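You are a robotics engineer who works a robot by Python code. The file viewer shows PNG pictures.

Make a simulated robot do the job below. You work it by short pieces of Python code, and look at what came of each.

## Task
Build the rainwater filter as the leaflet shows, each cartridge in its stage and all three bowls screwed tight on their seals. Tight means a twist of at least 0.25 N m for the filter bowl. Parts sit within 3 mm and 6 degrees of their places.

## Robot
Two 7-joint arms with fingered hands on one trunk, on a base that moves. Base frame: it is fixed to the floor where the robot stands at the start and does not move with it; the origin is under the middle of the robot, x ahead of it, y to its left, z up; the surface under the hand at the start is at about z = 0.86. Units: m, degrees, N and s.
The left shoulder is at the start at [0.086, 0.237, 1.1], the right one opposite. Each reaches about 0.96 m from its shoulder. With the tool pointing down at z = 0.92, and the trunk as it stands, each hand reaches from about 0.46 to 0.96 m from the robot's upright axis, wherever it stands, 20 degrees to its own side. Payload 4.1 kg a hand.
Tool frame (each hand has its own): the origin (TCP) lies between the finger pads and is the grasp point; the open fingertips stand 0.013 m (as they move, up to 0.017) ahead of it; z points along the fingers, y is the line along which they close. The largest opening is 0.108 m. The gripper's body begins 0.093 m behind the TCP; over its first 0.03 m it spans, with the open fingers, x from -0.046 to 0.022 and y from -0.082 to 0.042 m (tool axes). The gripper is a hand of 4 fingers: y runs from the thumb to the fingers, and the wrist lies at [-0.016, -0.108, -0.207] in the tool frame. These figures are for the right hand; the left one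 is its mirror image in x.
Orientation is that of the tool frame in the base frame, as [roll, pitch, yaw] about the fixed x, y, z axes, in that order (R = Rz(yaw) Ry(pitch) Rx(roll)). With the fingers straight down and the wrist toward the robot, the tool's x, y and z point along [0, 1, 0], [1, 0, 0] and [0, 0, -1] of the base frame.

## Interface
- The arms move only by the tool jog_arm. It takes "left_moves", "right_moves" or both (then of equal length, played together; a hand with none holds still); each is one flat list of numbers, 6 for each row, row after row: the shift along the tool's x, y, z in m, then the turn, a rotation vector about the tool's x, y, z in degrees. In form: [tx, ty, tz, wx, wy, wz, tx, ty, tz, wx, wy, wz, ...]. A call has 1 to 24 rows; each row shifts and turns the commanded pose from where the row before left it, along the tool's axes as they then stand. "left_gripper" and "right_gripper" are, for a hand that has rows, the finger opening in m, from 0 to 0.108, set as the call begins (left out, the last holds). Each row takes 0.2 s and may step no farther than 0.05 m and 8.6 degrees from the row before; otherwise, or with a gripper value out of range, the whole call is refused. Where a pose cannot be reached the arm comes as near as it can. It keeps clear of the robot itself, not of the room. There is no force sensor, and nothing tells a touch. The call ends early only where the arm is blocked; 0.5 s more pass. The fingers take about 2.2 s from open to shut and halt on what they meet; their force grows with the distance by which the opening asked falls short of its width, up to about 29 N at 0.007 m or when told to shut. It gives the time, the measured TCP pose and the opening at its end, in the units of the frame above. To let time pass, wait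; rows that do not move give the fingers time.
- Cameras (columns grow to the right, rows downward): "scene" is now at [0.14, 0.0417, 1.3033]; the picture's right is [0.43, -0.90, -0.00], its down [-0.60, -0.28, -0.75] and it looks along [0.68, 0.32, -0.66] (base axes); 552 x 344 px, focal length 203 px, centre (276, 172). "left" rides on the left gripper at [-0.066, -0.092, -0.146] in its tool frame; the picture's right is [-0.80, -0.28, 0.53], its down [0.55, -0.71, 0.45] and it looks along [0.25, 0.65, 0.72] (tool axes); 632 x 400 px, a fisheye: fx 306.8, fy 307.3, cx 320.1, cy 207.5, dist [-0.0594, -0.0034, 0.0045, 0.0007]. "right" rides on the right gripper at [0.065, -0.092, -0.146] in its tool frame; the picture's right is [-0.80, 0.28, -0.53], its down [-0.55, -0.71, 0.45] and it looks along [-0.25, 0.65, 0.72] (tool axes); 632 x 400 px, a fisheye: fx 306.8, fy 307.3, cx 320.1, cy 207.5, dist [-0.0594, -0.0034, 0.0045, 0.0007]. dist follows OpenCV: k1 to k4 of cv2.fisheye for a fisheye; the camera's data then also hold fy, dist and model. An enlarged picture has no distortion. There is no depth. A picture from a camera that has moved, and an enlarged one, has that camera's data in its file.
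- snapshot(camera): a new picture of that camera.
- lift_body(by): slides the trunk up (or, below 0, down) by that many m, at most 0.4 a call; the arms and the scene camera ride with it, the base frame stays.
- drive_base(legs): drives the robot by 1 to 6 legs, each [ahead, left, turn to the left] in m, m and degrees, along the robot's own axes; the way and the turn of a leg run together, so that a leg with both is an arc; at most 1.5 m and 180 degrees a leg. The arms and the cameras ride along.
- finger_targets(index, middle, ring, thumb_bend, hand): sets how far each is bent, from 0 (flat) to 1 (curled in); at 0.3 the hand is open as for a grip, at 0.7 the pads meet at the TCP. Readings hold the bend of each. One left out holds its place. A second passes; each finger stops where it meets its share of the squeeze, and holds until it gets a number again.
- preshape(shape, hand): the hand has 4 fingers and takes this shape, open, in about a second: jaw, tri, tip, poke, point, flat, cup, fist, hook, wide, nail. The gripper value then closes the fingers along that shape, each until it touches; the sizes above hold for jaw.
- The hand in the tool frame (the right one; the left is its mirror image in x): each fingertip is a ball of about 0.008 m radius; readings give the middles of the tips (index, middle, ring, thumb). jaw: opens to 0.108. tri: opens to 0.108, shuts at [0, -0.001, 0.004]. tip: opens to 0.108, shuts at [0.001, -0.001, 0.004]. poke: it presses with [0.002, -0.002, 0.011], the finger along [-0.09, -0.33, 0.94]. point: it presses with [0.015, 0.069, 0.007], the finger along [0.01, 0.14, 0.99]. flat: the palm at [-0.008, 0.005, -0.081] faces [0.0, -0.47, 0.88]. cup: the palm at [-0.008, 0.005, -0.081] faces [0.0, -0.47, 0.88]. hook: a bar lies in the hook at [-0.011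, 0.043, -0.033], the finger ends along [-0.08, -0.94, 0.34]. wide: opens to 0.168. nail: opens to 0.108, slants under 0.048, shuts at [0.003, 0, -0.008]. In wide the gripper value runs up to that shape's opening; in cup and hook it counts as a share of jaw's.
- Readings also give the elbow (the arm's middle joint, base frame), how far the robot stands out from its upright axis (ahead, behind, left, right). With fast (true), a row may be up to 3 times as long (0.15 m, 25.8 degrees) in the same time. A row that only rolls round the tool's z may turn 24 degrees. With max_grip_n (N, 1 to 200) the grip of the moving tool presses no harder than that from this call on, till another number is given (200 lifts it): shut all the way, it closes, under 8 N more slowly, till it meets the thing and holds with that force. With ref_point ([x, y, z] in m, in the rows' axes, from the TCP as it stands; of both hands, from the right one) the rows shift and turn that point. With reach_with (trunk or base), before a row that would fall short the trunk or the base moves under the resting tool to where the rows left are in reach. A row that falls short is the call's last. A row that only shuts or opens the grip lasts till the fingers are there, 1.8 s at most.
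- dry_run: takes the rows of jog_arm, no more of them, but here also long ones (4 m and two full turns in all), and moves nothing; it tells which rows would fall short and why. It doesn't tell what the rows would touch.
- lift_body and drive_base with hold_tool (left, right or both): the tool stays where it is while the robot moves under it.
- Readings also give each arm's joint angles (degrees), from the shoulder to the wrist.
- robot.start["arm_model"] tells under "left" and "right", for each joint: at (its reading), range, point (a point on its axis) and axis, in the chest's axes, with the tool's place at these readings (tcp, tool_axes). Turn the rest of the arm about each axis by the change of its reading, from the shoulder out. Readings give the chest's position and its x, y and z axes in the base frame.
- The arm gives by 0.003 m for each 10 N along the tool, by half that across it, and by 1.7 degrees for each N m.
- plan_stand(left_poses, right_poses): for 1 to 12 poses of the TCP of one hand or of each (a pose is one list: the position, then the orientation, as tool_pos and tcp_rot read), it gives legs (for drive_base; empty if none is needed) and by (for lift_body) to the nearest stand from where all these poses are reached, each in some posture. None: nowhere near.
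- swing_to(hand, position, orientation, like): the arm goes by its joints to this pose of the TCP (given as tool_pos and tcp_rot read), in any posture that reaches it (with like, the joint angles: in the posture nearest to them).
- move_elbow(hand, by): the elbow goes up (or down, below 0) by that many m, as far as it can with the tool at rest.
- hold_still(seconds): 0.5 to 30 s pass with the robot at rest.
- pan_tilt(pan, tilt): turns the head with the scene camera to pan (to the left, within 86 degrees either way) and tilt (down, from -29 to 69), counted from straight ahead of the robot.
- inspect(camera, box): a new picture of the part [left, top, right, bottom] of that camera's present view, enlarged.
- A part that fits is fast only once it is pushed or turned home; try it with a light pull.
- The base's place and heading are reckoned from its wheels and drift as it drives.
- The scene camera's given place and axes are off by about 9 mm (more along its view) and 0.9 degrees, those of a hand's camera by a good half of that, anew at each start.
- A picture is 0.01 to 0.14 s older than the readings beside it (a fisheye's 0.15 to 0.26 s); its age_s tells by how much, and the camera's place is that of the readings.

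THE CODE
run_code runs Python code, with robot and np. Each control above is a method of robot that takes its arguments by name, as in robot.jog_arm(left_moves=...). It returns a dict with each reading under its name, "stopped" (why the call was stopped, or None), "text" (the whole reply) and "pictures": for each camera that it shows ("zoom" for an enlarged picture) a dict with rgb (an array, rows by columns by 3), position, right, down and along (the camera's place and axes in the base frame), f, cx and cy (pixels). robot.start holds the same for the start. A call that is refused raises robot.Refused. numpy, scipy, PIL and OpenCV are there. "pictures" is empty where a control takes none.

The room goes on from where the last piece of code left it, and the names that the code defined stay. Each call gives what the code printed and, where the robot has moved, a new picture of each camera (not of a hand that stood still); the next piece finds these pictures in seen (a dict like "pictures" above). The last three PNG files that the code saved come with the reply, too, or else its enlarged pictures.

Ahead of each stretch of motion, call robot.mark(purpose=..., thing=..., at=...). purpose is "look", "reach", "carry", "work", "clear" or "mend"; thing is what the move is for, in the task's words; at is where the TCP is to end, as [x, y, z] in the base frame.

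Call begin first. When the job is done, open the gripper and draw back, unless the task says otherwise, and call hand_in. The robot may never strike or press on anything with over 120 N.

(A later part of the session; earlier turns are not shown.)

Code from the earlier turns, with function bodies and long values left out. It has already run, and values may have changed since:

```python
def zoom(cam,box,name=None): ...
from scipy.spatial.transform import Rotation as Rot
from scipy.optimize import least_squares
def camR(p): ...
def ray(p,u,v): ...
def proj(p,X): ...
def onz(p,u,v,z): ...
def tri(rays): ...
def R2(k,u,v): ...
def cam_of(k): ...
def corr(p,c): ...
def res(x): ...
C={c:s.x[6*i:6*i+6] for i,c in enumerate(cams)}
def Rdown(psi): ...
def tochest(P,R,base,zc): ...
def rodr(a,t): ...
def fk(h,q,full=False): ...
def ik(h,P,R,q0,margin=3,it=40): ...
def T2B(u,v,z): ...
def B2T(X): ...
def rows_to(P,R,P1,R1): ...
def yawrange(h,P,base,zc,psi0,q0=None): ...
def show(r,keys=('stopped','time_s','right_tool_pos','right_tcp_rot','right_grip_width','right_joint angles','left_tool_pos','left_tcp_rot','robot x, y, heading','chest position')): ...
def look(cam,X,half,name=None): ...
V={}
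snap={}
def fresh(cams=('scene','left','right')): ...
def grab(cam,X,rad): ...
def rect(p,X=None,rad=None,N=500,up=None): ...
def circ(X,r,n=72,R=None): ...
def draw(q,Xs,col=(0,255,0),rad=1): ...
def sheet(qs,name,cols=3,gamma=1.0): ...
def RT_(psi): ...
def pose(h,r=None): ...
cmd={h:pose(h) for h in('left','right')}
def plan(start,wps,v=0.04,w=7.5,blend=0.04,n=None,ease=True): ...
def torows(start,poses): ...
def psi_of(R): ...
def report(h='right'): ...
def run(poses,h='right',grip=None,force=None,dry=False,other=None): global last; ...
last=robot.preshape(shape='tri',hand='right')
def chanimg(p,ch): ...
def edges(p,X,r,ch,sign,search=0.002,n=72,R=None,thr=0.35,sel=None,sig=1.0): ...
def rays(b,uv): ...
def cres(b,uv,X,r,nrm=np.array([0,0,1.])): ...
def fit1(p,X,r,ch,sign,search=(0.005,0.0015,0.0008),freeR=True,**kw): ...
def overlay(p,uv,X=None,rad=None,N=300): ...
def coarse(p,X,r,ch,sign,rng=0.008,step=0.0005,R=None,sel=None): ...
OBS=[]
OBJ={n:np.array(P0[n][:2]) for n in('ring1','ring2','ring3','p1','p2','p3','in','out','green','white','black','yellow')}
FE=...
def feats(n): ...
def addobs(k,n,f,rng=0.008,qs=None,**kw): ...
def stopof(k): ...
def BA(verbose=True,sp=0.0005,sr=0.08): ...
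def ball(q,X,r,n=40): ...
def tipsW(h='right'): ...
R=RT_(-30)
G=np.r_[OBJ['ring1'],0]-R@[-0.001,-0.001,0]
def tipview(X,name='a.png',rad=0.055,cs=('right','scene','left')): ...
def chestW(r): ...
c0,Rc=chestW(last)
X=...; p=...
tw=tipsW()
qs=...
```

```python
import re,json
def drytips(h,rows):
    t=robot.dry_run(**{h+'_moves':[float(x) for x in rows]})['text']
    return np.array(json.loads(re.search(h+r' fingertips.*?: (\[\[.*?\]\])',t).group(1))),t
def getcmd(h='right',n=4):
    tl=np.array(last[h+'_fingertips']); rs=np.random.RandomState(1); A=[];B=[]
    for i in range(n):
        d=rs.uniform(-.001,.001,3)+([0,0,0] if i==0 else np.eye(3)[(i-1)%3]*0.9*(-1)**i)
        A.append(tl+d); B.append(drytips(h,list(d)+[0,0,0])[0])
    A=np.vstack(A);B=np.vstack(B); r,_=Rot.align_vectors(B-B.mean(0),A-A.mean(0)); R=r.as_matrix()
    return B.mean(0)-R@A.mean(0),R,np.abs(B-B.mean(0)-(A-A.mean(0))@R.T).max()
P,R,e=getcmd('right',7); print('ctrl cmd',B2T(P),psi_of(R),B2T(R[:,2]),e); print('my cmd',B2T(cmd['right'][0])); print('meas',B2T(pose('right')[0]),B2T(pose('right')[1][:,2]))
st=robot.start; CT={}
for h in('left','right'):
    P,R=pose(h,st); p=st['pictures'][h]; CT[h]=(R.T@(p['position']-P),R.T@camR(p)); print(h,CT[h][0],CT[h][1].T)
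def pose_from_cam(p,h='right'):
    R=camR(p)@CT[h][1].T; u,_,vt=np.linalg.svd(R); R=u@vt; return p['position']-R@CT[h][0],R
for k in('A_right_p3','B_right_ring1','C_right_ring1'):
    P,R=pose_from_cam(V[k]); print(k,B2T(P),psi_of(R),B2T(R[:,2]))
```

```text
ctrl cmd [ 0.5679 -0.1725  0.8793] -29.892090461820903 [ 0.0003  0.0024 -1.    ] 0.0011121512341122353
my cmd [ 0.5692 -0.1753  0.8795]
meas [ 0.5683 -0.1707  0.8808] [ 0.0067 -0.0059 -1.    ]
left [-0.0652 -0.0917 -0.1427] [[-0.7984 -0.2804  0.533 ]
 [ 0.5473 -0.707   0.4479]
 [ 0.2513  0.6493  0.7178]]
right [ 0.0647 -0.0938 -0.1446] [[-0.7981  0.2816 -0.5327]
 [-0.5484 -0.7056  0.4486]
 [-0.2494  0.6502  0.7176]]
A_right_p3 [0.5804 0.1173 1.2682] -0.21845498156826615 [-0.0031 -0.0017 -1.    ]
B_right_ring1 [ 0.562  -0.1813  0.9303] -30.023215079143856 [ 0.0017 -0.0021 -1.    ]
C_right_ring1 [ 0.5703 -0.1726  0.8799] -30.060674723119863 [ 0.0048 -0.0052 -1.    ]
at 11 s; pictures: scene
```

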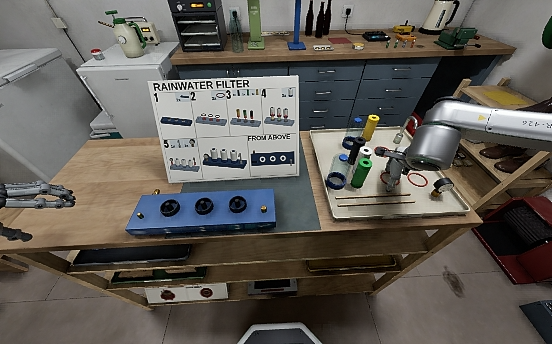

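```python
CT['right']=(np.array([0.0654,-0.092,-0.146]),CT['right'][1]); CT['left']=(np.array([-0.0656,-0.092,-0.146]),CT['left'][1])
_old=chanimg
def chanimg(p,ch):
    im=p['rgb'].astype(float)
    if ch=='nred': return 200*(im[...,0]-0.5*(im[...,1]+im[...,2]))/(im.sum(2)+30)
    if ch=='nblu': return 200*(im[...,2]-0.5*(im[...,0]+im[...,1]))/(im.sum(2)+30)
    return _old(p,ch)
RING=dict(ro=0.0285,ri=0.0245,h=0.004)
def ringarcs(p,X,R,search):
    b=corr(p,C[p['cam']]); n=R[:,2]; w=X-b['position']; w=w-n*(w@n); w/=np.linalg.norm(w); out=[]
    for r,dz,sg,far in((RING['ro'],0,-1,1),(RING['ro'],-1,-1,-1),(RING['ri'],-1,1,1),(RING['ri'],0,1,-1)):
        Xc=X+n*dz*RING['h']
        uv=edges(p,Xc,r,'nred',sg,search,R=R,sel=lambda P:far*((P-Xc)@w)>0.1*r,thr=0.5)
        if len(uv): out.append((b,uv,r,dz))
    return out
def fitring(ps,X,R=np.eye(3),free=(0,1),search=(0.003,0.0012,0.0008)):
    X=np.array(X,float); free=list(free)
    for sr in search:
        arcs=sum([ringarcs(p,X,R,sr) for p in ps],[])
        def un(x):
            d=np.zeros(5); d[free]=x; return X+d[:3],Rot.from_rotvec([d[3]*30,d[4]*30,0]).as_matrix()@R
        def f(x):
            Y,Q=un(x); return np.concatenate([cres(b,uv,Y+Q[:,2]*dz*RING['h'],r,Q[:,2]) for b,uv,r,dz in arcs])*1000
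        s=least_squares(f,np.zeros(len(free)),loss='cauchy',f_scale=0.25,x_scale=0.001); X,R=un(s.x)
    return X,R,round(float(np.median(np.abs(s.fun))),3),len(s.fun)
def ringov(p,X,R,N=420,rad=0.04):
    q=rect(p,X,rad,N)
    for r in(RING['ro'],RING['ri']): draw(q,circ(X,r,48,R)); draw(q,circ(X-R[:,2]*RING['h'],r,48,R),(0,200,255))
    return q
qs=[]
pr_=grab('right',T2B(0.575,-0.18,0.866),0.04); ps_=grab('scene',T2B(0.575,-0.18,0.866),0.04)
for p,X in((V['B_right_ring1'],np.r_[OBJ['ring1'],0.8664]),(V['C_right_ring3'],np.r_[OBJ['ring3'],0.8664]),(V['A_scene_ring1'],np.r_[OBJ['ring1'],0.8664]),(pr_,T2B(0.5747,-0.181,0.8664)),(ps_,T2B(0.5747,-0.181,0.8664))):
    Y,Q,e,n=fitring([p],X); print(B2T(Y),e,n); qs.append(ringov(p,Y,Q))
    Y,Q,e,n=fitring([p],Y,free=(0,1,2,3,4)); print('   ',B2T(Y),B2T(Q[:,2]),e,n)
sheet(qs,'a.png',3,gamma=0.7)
```

```text
[ 0.5687 -0.1763  0.8664] 0.203 131
    [ 0.5685 -0.1761  0.8669] [-0.0102  0.0259  0.9996] 0.182 131
[ 0.7027 -0.2089  0.8664] 0.236 136
    [ 0.7049 -0.2106  0.8643] [-0.0108  0.0052  0.9999] 0.214 136
[ 0.5678 -0.1759  0.8664] 0.264 132
    [ 0.57   -0.1779  0.8637] [-0.0058  0.0099  0.9999] 0.266 132
[ 0.5753 -0.18    0.8664] 0.21 96
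    [ 0.5761 -0.1812  0.8643] [-0.0185  0.0097  0.9998] 0.169 95
[ 0.5745 -0.1819  0.8664] 0.149 68
    [ 0.5754 -0.1827  0.8656] [-0.0136  0.0123  0.9998] 0.218 69
at 11 s; pictures: a.png
```

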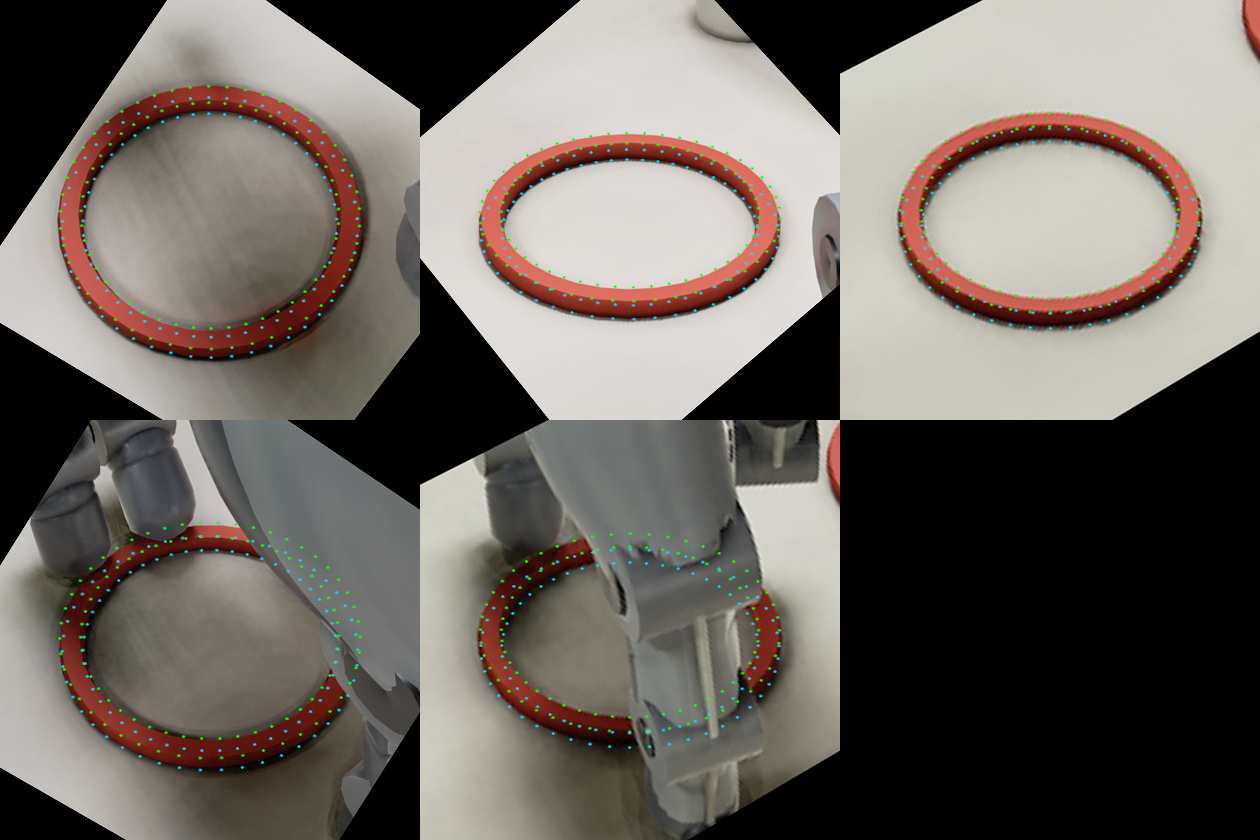

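```python
def sync(h='right'):
    P,R,e=getcmd(h,7); cmd[h]=(P,R)
def campose(h='right'):
    snap[h]=robot.snapshot(camera=h)['pictures'][h]; return pose_from_cam(snap[h],h)
def rep2(h='right'):
    P,R=campose(h); Pc,Rc=cmd[h]
    print('   cam-derived',B2T(P),'-cmd mm',(B2T(P-Pc)*1000).round(2),'deg',B2T(np.degrees(Rot.from_matrix(R@Rc.T).as_rotvec())).round(2))
sync(); P,R=cmd['right']; d=R@[-0.0022,0.0108,0]; d[2]=0
robot.mark(purpose="mend",thing="first seal",at=[float(x) for x in P+d+[0,0,-0.0045]])
run([(P+[0,0,0.003],R),(P+d*0.3+[0,0,0.004],R),(P+d*0.8+[0,0,0.004],R),(P+d+[0,0,0.003],R),(P+d+[0,0,0.001],R),(P+d+[0,0,-0.001],R),(P+d+[0,0,-0.003],R),(P+d+[0,0,-0.0045],R)])
rep2(); fresh()
X=T2B(0.575,-0.18,0.8664); pr_=grab('right',X,0.05); ps_=grab('scene',X,0.05); qs=[]
for p in(pr_,ps_):
    Y,Q,e,n=fitring([p],X); print(B2T(Y),e,n); qs.append(ringov(p,Y,Q,630,0.05))
qs.append(rect(grab('left',X,0.05),N=630))
sheet(qs,'a.png',2,gamma=0.7)
```

```text
right T [ 0.5758 -0.1785  0.8807] psi -30.21 meas-cmd mm [-0.37  1.33  5.87] deg [-0.43 -1.08 -0.31] w 0.068 stop None t 13.3
   q [59.2, 82.6, -66.4, 117.7, -130.9, 73.4, -91.7] bend [0.45, 0.44, 0.95, 0.45] tips [[0.0087, 0.0412, 0.0044], [-0.009, 0.0418, 0.0049], [-0.0274, -0.0088, -0.0602], [-0.0036, -0.0426, 0.0033]]
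   cam-derived [ 0.5783 -0.1798  0.8787] -cmd mm [2.14 0.03 3.88] deg [-0.5  -1.11 -0.24]
[ 0.5752 -0.1775  0.8664] 0.507 65
[ 0.5736 -0.1807  0.8664] 0.361 58
at 13 s; pictures: scene, right, a.png
```

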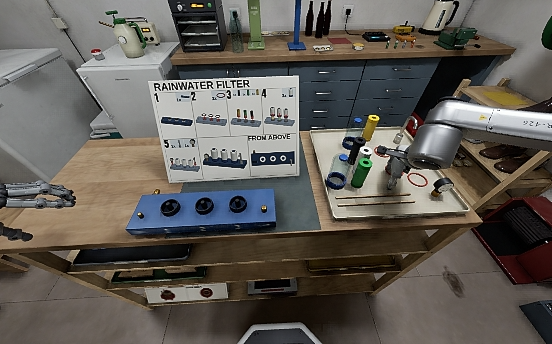

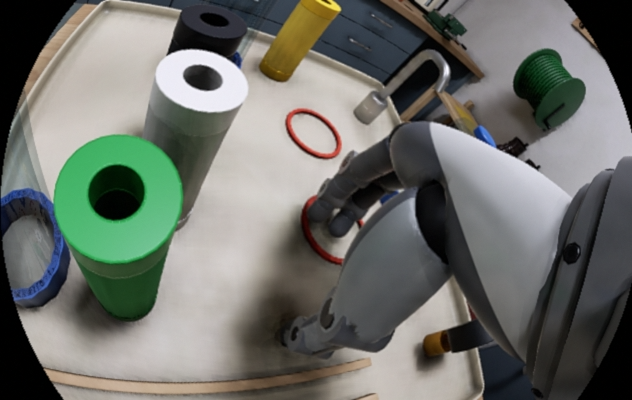

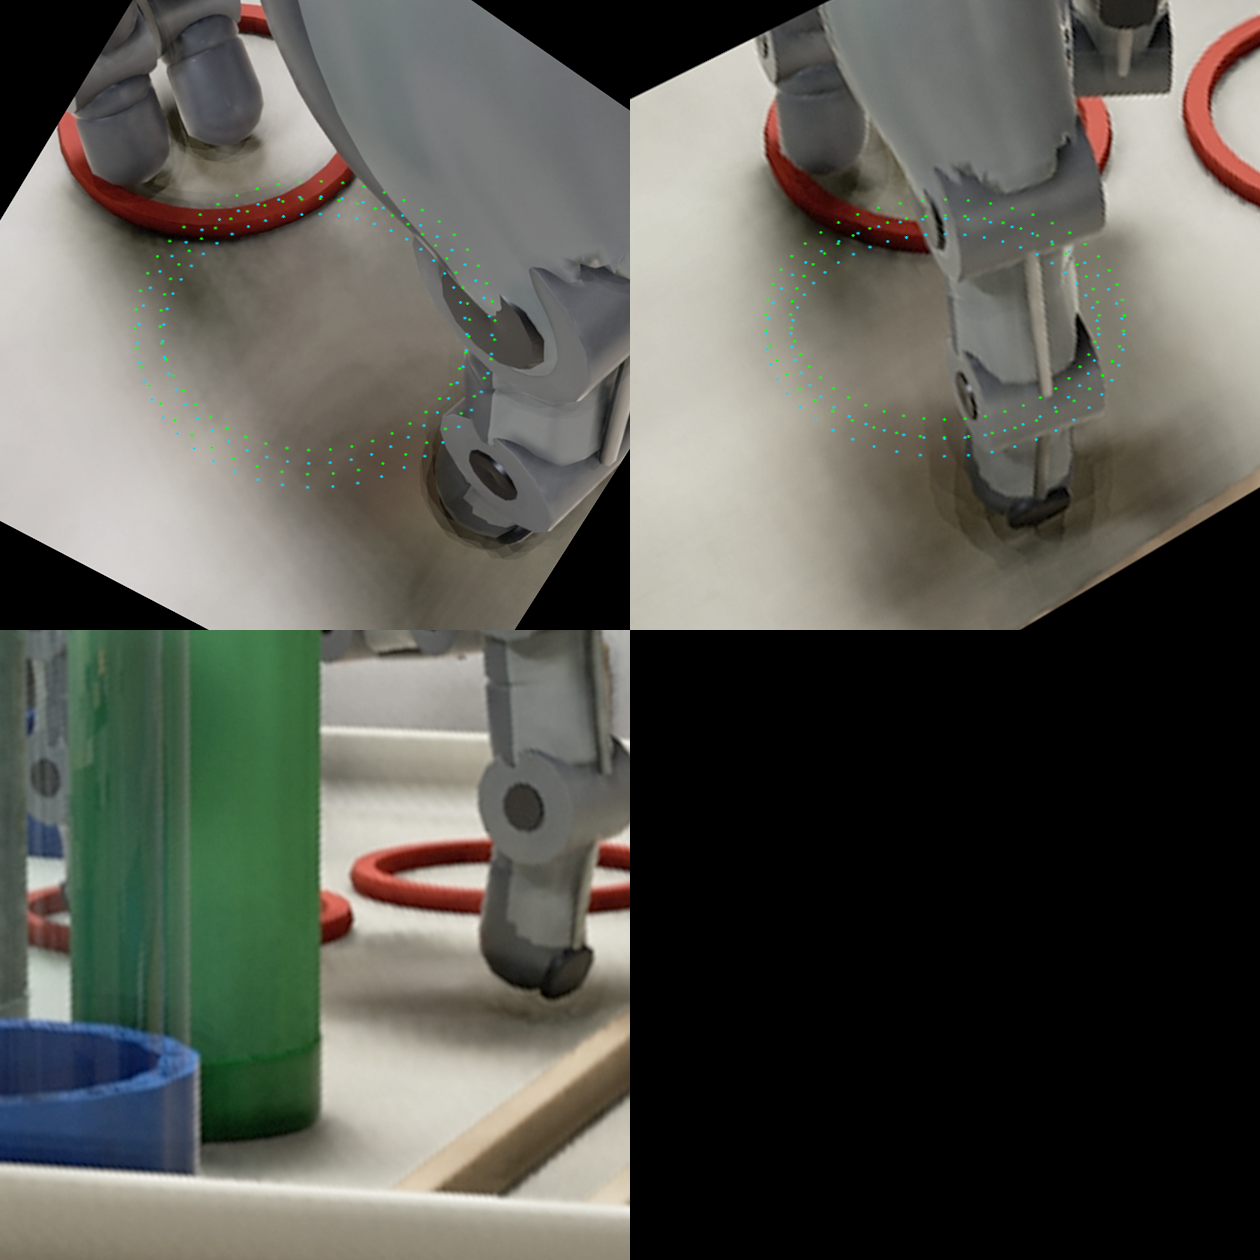

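```python
print(last['text'][last['text'].find('right_tool_pos'):])
X=T2B(0.608,-0.211,0.8664); pr_=grab('right',X,0.04); ps_=grab('scene',X,0.04); qs=[]
for p in(pr_,ps_):
    Y=coarse(p,X,0.0285,'nred',-1,0.008); Y,Q,e,n=fitring([p],Y); print(B2T(Y),e,n); qs.append(ringov(p,Y,Q,630,0.04))
tw=tipsW()
qs+=[rect(grab('right',(tw[0]+tw[1])/2-[0,0,0.012],0.018),N=630),rect(grab('left',tw[3]-[0,0,0.012],0.02),N=630)]
sheet(qs,'a.png',2,gamma=0.7)
for n in('ring2','ring3'):
    p=grab('scene',np.r_[OBJ[n],0.8664],0.04); Y,Q,e,k=fitring([p],np.r_[OBJ[n],0.8664]); print(n,B2T(Y),e,k)
zoom('scene',[360,110,470,215],'b.png'); zoom('left',[370,0,470,70],'c.png')
```

```text
right_tool_pos: [0.601, -0.0465, 0.8807]
right_tcp_rot: [178.9, -0.3, 72.6]
right_grip_width: 0.068
right_shape: tri
right_bend: [0.45, 0.44, 0.95, 0.45]
right_fingertips: [[0.0087, 0.0412, 0.0044], [-0.009, 0.0418, 0.0049], [-0.0274, -0.0088, -0.0602], [-0.0036, -0.0426, 0.0033]]
right_joint angles: [59.2, 82.6, -66.4, 117.7, -130.9, 73.4, -91.7]
right_elbow: [0.3533, -0.3146, 1.1947]
right joints allow a turn about the tool's z of: [300.0, -50.0]
trunk travel left (down, up): [-0.669, 0.271]
robot x, y, heading: [-0.0199, 0.1965, 12.6]
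stands out: [0.62, 0.289, 0.721, 0.658]
chest position: [-0.0205, 0.2, 1.1632]
chest axes: [[0.9764, 0.2159, -0.0009], [-0.2159, 0.9764, -0.0013], [0.0006, 0.0014, 1.0]]
head pan, tilt: [-2.9, 48.1]
[ 0.6126 -0.2114  0.8664] 0.34 82
[ 0.6097 -0.2123  0.8664] 0.366 54
ring2 [ 0.5663 -0.2675  0.8664] 0.262 136
ring3 [ 0.7032 -0.2113  0.8664] 0.239 80
at 13 s; pictures: a.png, b.png, c.png
```

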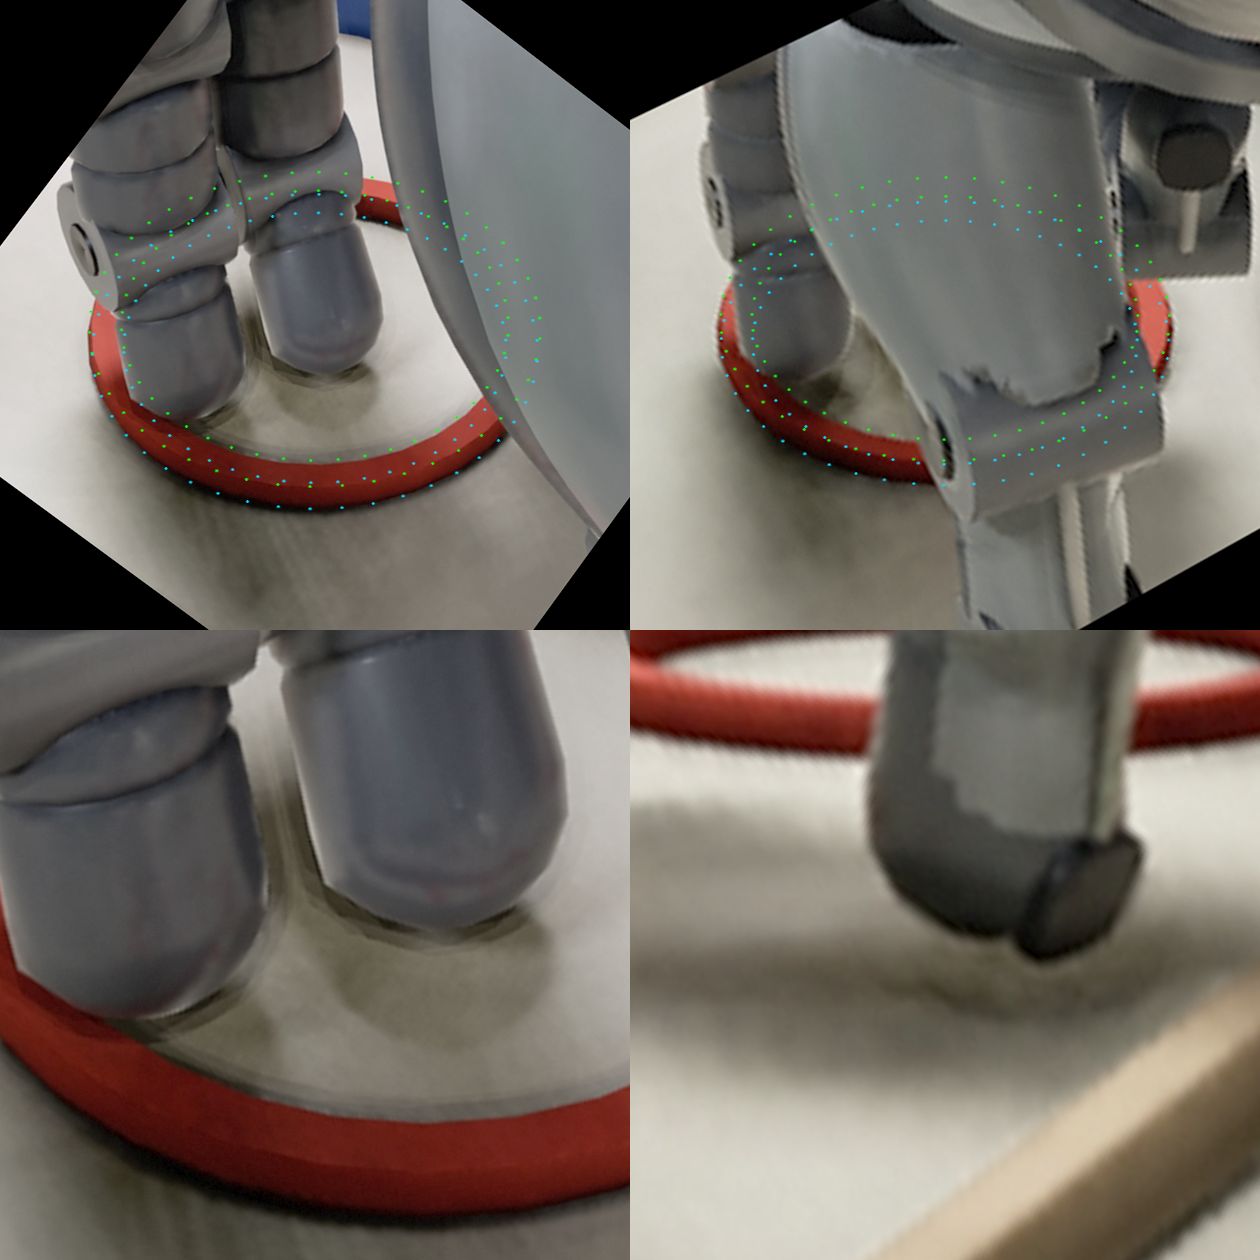

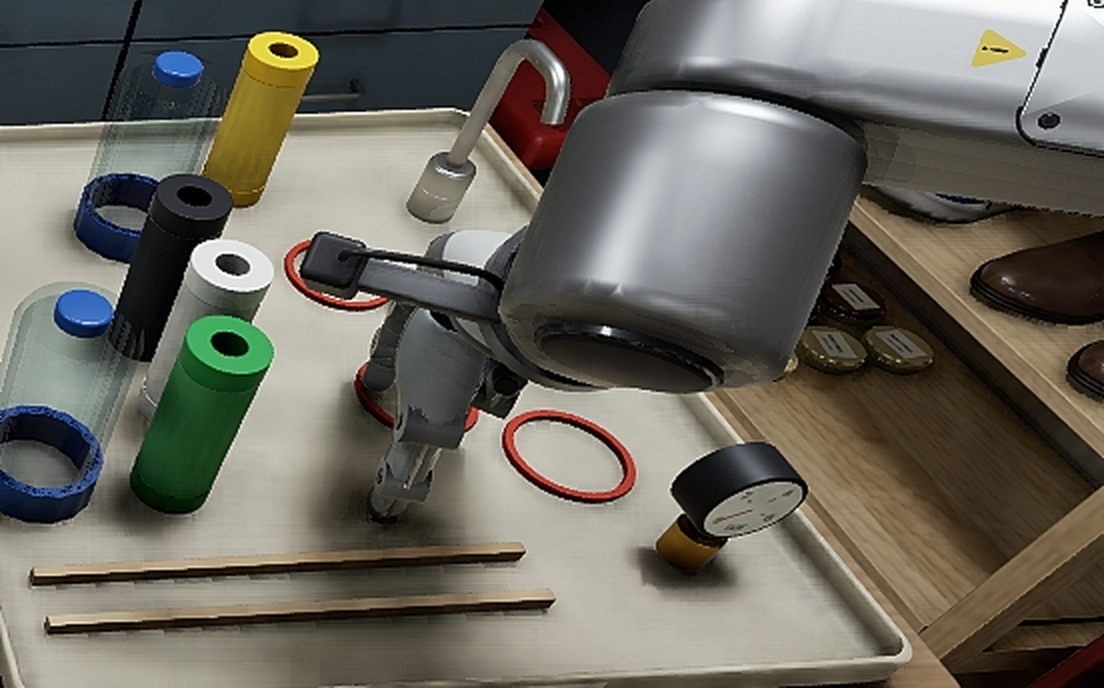

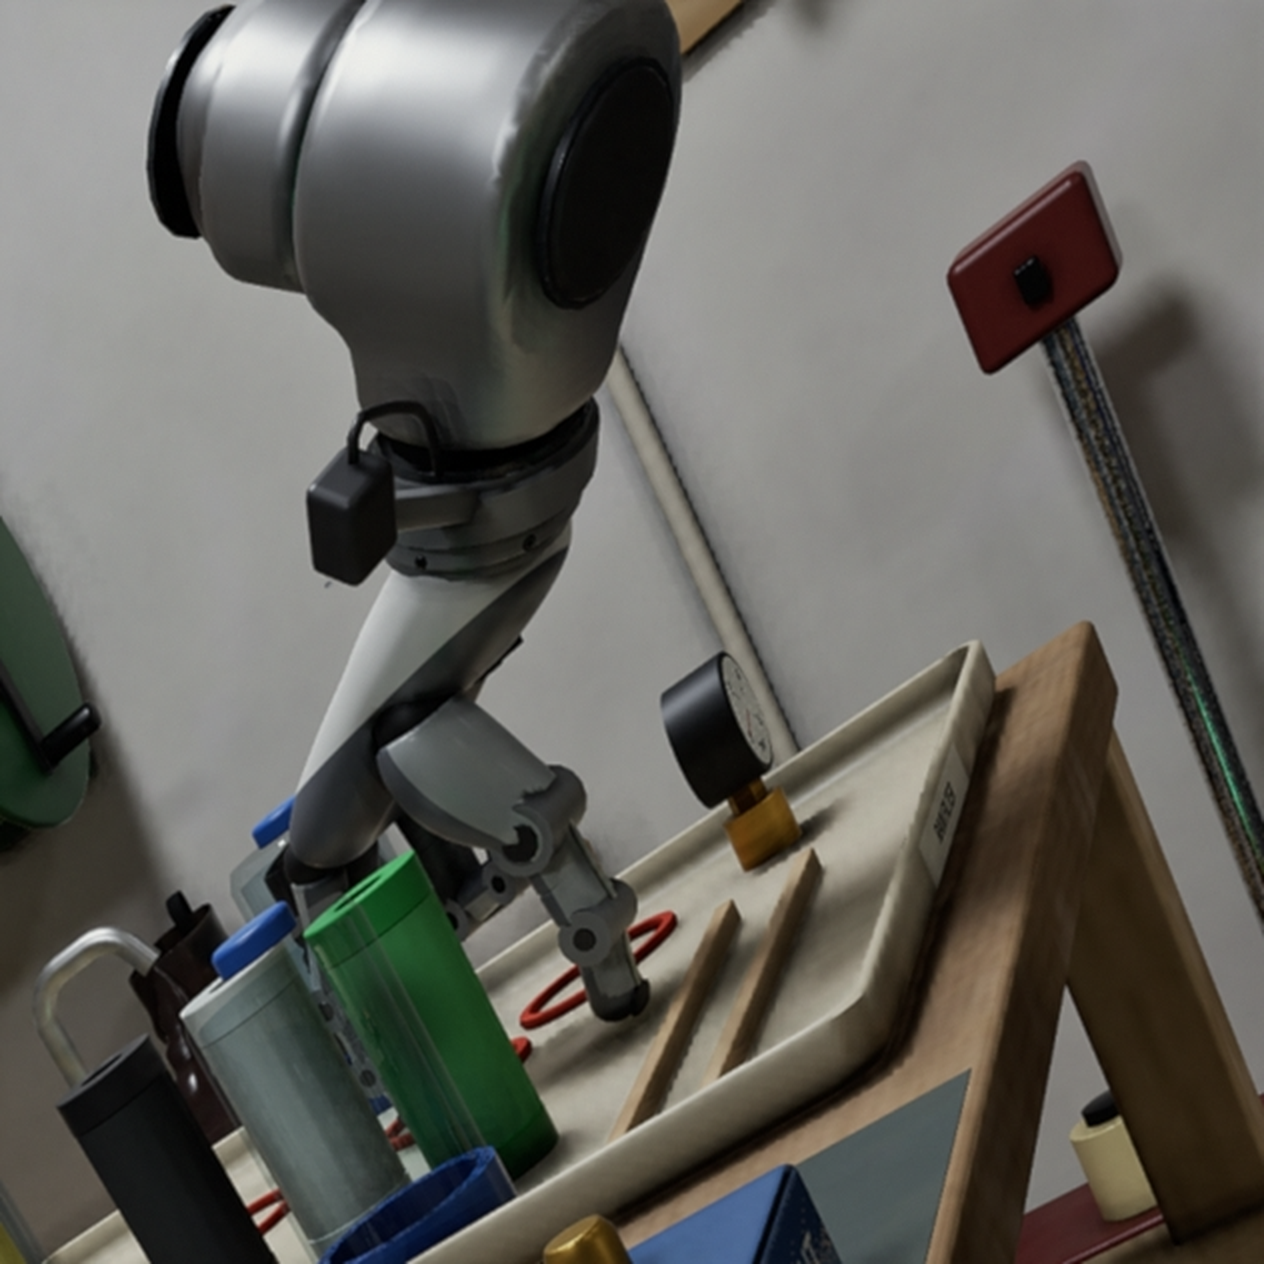

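```python
OBJ['ring1']=T2B(0.6097,-0.2123,0)[:2]
P,R0=cmd['right']; R=RT_(-25); G=np.r_[OBJ['ring1'],0]-R@[-0.001,-0.001,0]
robot.mark(purpose="mend",thing="first seal",at=[float(G[0]),float(G[1]),0.879])
run(plan(cmd['right'],[(np.r_[P[:2],0.895],R0),(G+[0,0,0.902],R),(G+[0,0,0.893],R)],v=0.012,blend=0.005),grip=0.078)
def ringlook(X,cs=('right','scene'),rng=0.008,rad=0.055,free=(0,1),extra=True):
    fresh(); qs=[]; out=[]
    for c in cs:
        p=grab(c,X,rad); Y=coarse(p,X,0.0285,'nred',-1,rng); Y,Q,e,n=fitring([p],Y,free=free); out.append((Y,Q,p))
        P,R=pose_from_cam(snap['right']); print(c,B2T(Y),B2T(Q[:,2]),e,n,'in tool mm',(R.T@(Y-P)*1000).round(1)); qs.append(ringov(p,Y,Q,630,rad))
    if extra: qs.append(rect(grab('left',X+[0,0,0.01],0.06),N=630))
    sheet(qs,'a.png',2,gamma=0.7); return out
rep2(); o=ringlook(np.r_[OBJ['ring1'],0.8664])
```

```text
right T [ 0.6119 -0.211   0.8939] psi -25.10 meas-cmd mm [0.83 0.82 0.9 ] deg [-0.18 -0.14 -0.1 ] w 0.0791 stop None t 15.2
   q [62.1, 84.9, -68.5, 109.1, -124.4, 64.4, -105.0] bend [0.41, 0.41, 0.95, 0.41] tips [[0.0088, 0.0473, 0.0053], [-0.0087, 0.0468, 0.0044], [-0.0274, -0.0088, -0.0602], [-0.0054, -0.0466, 0.0036]]
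   cam-derived [ 0.6111 -0.2114  0.8913] -cmd mm [ 0.07  0.38 -1.67] deg [-0.18 -0.03 -0.08]
right [ 0.6099 -0.2103  0.8664] [0. 0. 1.] 0.214 125 in tool mm [ 0.6 -1.6 24.9]
scene [ 0.6096 -0.2124  0.8664] [0. 0. 1.] 0.299 81 in tool mm [-1.4 -1.  24.9]
at 15 s; pictures: scene, right, a.png
```

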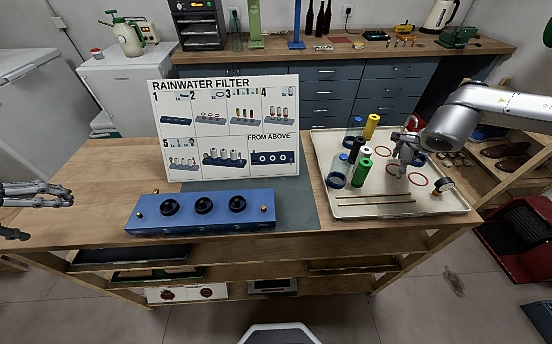

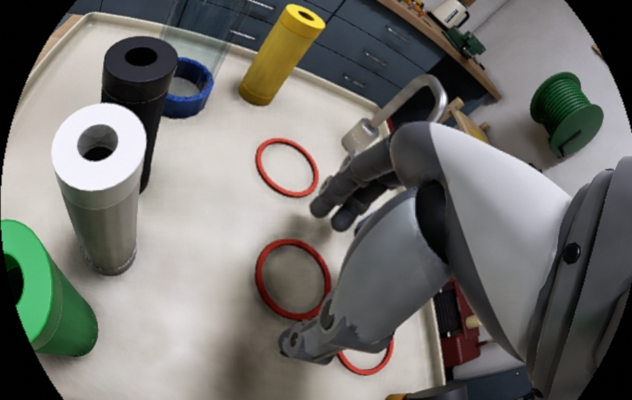

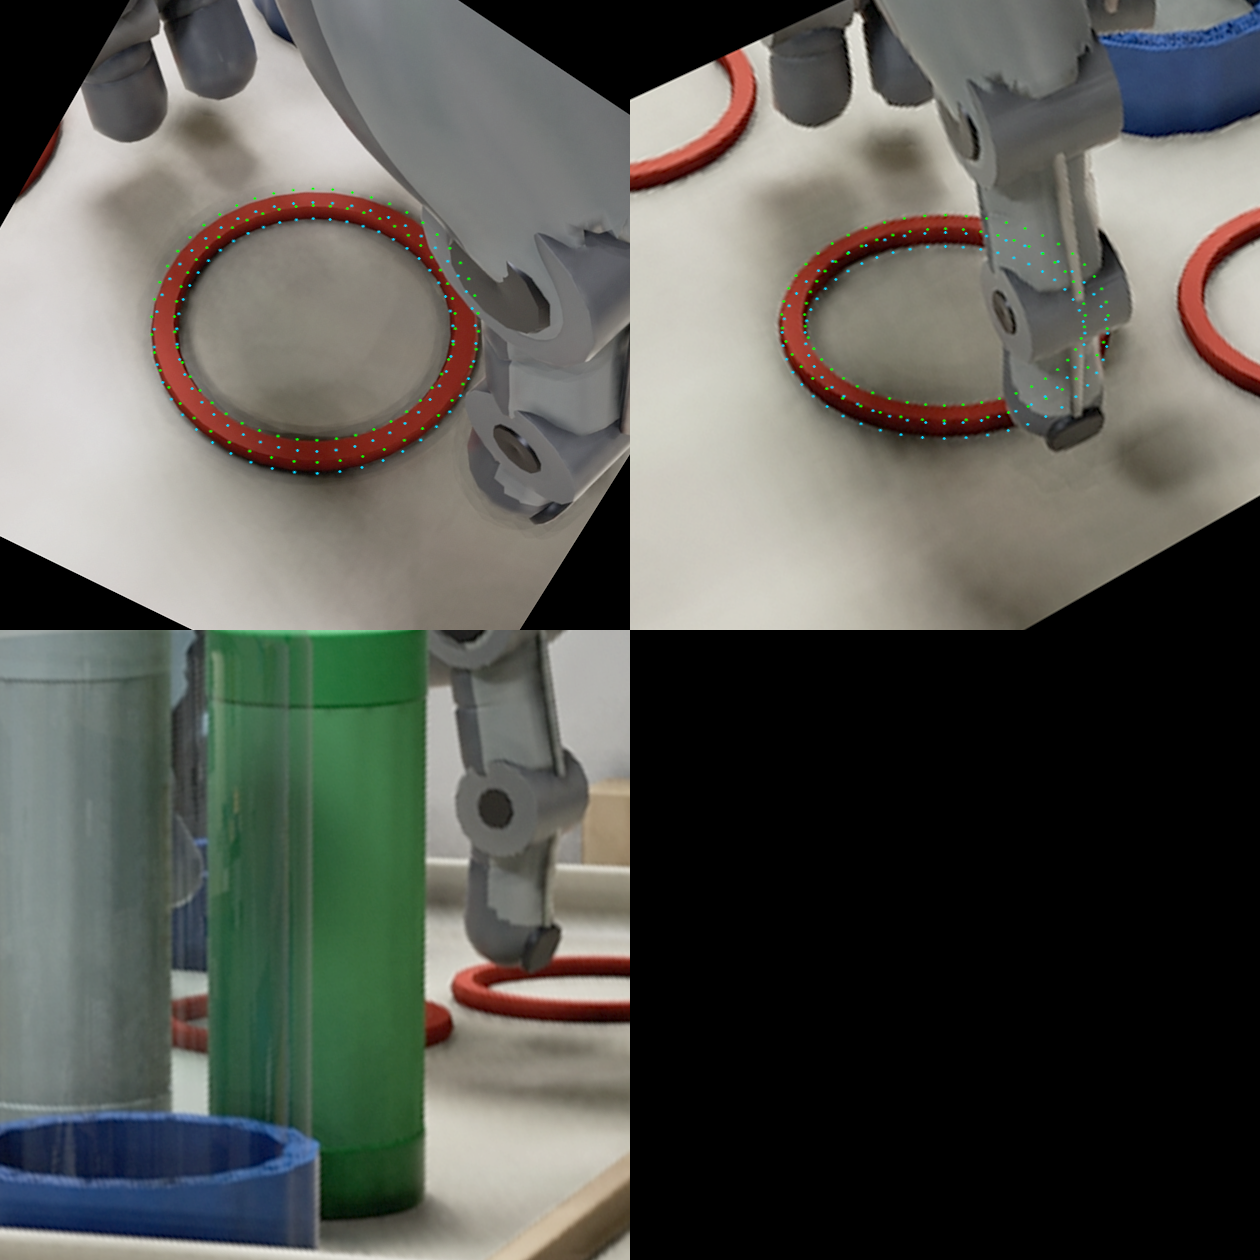

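```python
P,R=cmd['right']
run([(np.r_[P[:2],z],R) for z in(0.889,0.886,0.884,0.8825)])
rep2(); o=ringlook(np.r_[OBJ['ring1'],0.8664])
```

```text
right T [ 0.6117 -0.2117  0.883 ] psi -25.20 meas-cmd mm [0.67 0.13 0.5 ] deg [-0.18 -0.14 -0.2 ] w 0.0791 stop None t 16.3
   q [61.2, 84.3, -68.8, 108.8, -125.6, 63.7, -104.2] bend [0.41, 0.41, 0.95, 0.41] tips [[0.0088, 0.0473, 0.0053], [-0.0087, 0.0468, 0.0044], [-0.0274, -0.0088, -0.0602], [-0.0054, -0.0466, 0.0036]]
   cam-derived [ 0.6116 -0.2127  0.8817] -cmd mm [ 0.57 -0.93 -0.79] deg [-0.23 -0.03 -0.11]
right [ 0.6103 -0.2113  0.8664] [0. 0. 1.] 0.254 118 in tool mm [ 0.9 -1.8 15.3]
scene [ 0.6096 -0.2122  0.8664] [0. 0. 1.] 0.277 75 in tool mm [-0.3 -2.1 15.3]
at 16 s; pictures: scene, right, a.png
```

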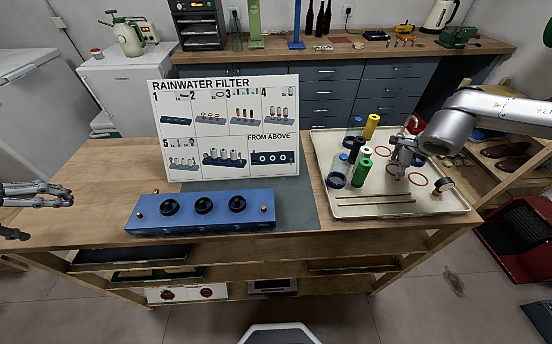

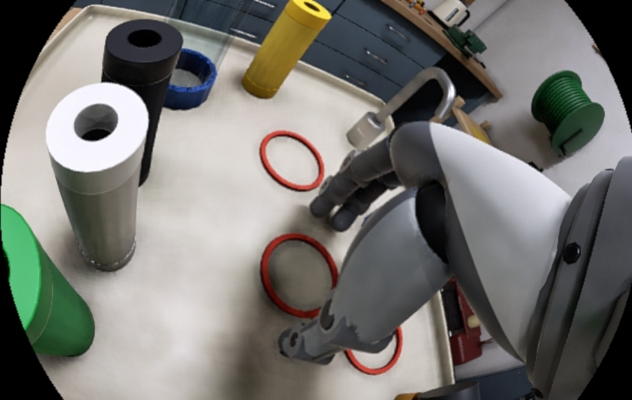

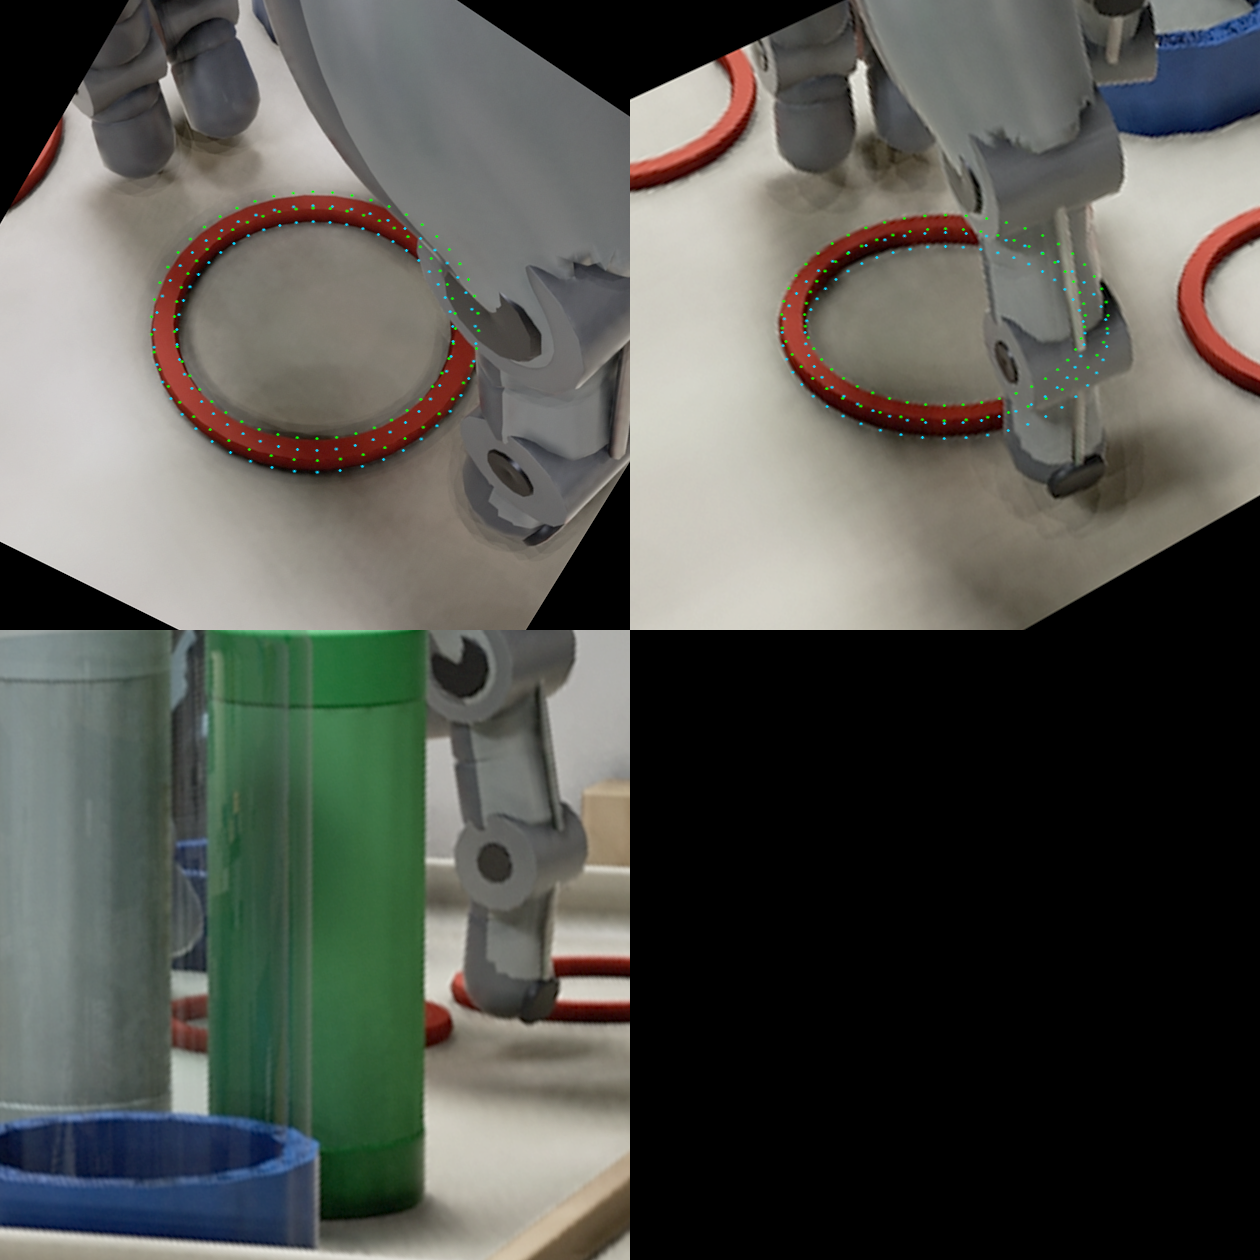

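```python
tw=tipsW(); Xf=(tw[0]+tw[1])/2-[0,0,0.006]
qa=rect(grab('right',Xf,0.022),N=630); qb=rect(grab('scene',Xf,0.022),N=630)
qc=rect(grab('right',tw[3]-[0,0,0.006],0.018),N=630); qd=rect(grab('scene',tw[3]-[0,0,0.006],0.018),N=630)
sheet([qa,qb,qc,qd],'a.png',2,gamma=0.7)
```

```text
at 16 s; pictures: a.png
```

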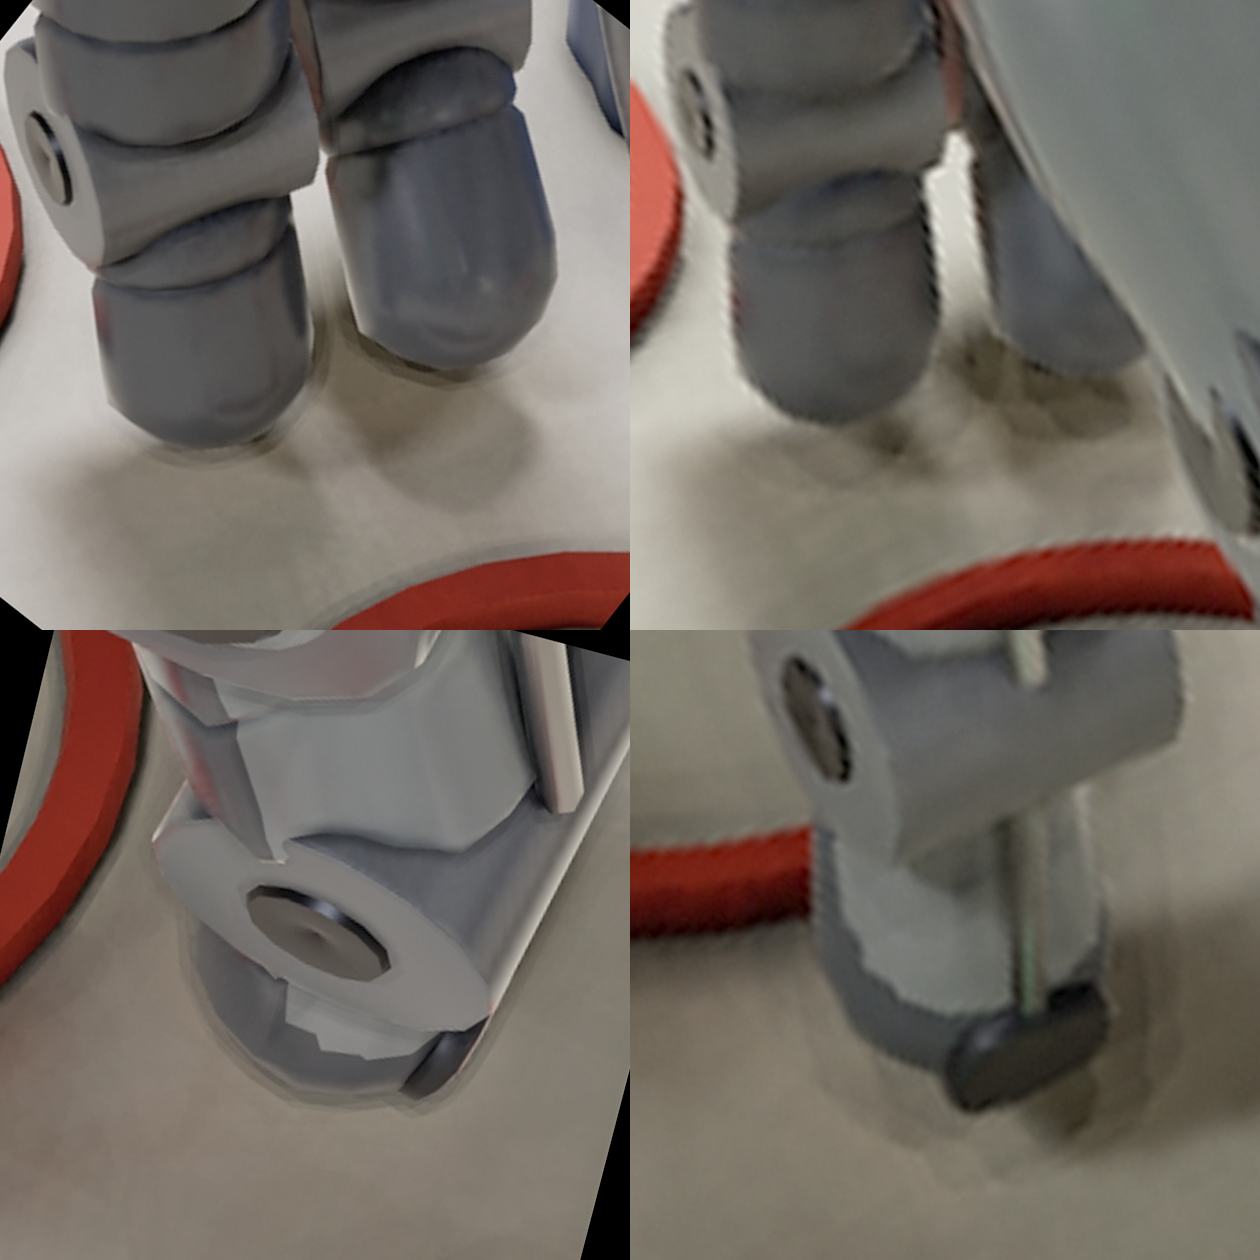

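```python
P,R0=cmd['right']; R=R0@Rot.from_euler('x',-2.2,degrees=True).as_matrix(); print('y axis z-comp',R[2,1])
robot.mark(purpose="reach",thing="first seal",at=[float(P[0]),float(P[1]),0.8785])
run([(np.r_[P[:2],0.8805],R),(np.r_[P[:2],0.8785],R)])
rep2()
run([cmd['right']],grip=0.0,force=5)
rep2(); o=ringlook(np.r_[OBJ['ring1'],0.8664])
```

```text
y axis z-comp 0.038387809087519945
right T [ 0.612  -0.2117  0.8793] psi -25.10 meas-cmd mm [0.99 0.16 0.8 ] deg [ 0.   0.  -0.1] w 0.0791 stop None t 16.9
   q [60.4, 84.3, -68.8, 110.3, -129.0, 63.5, -101.6] bend [0.41, 0.41, 0.95, 0.41] tips [[0.0088, 0.0473, 0.0053], [-0.0087, 0.0468, 0.0044], [-0.0274, -0.0088, -0.0602], [-0.0054, -0.0466, 0.0036]]
   cam-derived [ 0.6113 -0.2117  0.8779] -cmd mm [ 0.23  0.09 -0.58] deg [ 0.02 -0.02 -0.12]
right T [ 0.6129 -0.2131  0.8798] psi -25.20 meas-cmd mm [ 1.89 -1.27  1.3 ] deg [-0.04 -0.09 -0.2 ] w 0.0429 stop None t 18.8
   q [60.4, 84.4, -68.7, 110.3, -129.0, 63.5, -101.6] bend [0.57, 0.55, 0.95, 0.52] tips [[0.0091, 0.0248, 0.0047], [-0.0095, 0.0279, 0.0054], [-0.0274, -0.0088, -0.0602], [-0.0031, -0.0351, 0.0036]]
   cam-derived [ 0.6126 -0.2115  0.8774] -cmd mm [ 1.57  0.34 -1.07] deg [ 0.08 -0.12 -0.08]
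right [ 0.6095 -0.2087  0.8664] [0. 0. 1.] 0.167 81 in tool mm [ 1.2 -4.4 10.9]
scene [ 0.6073 -0.2104  0.8664] [0. 0. 1.] 0.315 69 in tool mm [-1.3 -5.7 10.8]
at 19 s; pictures: scene, right, a.png
```

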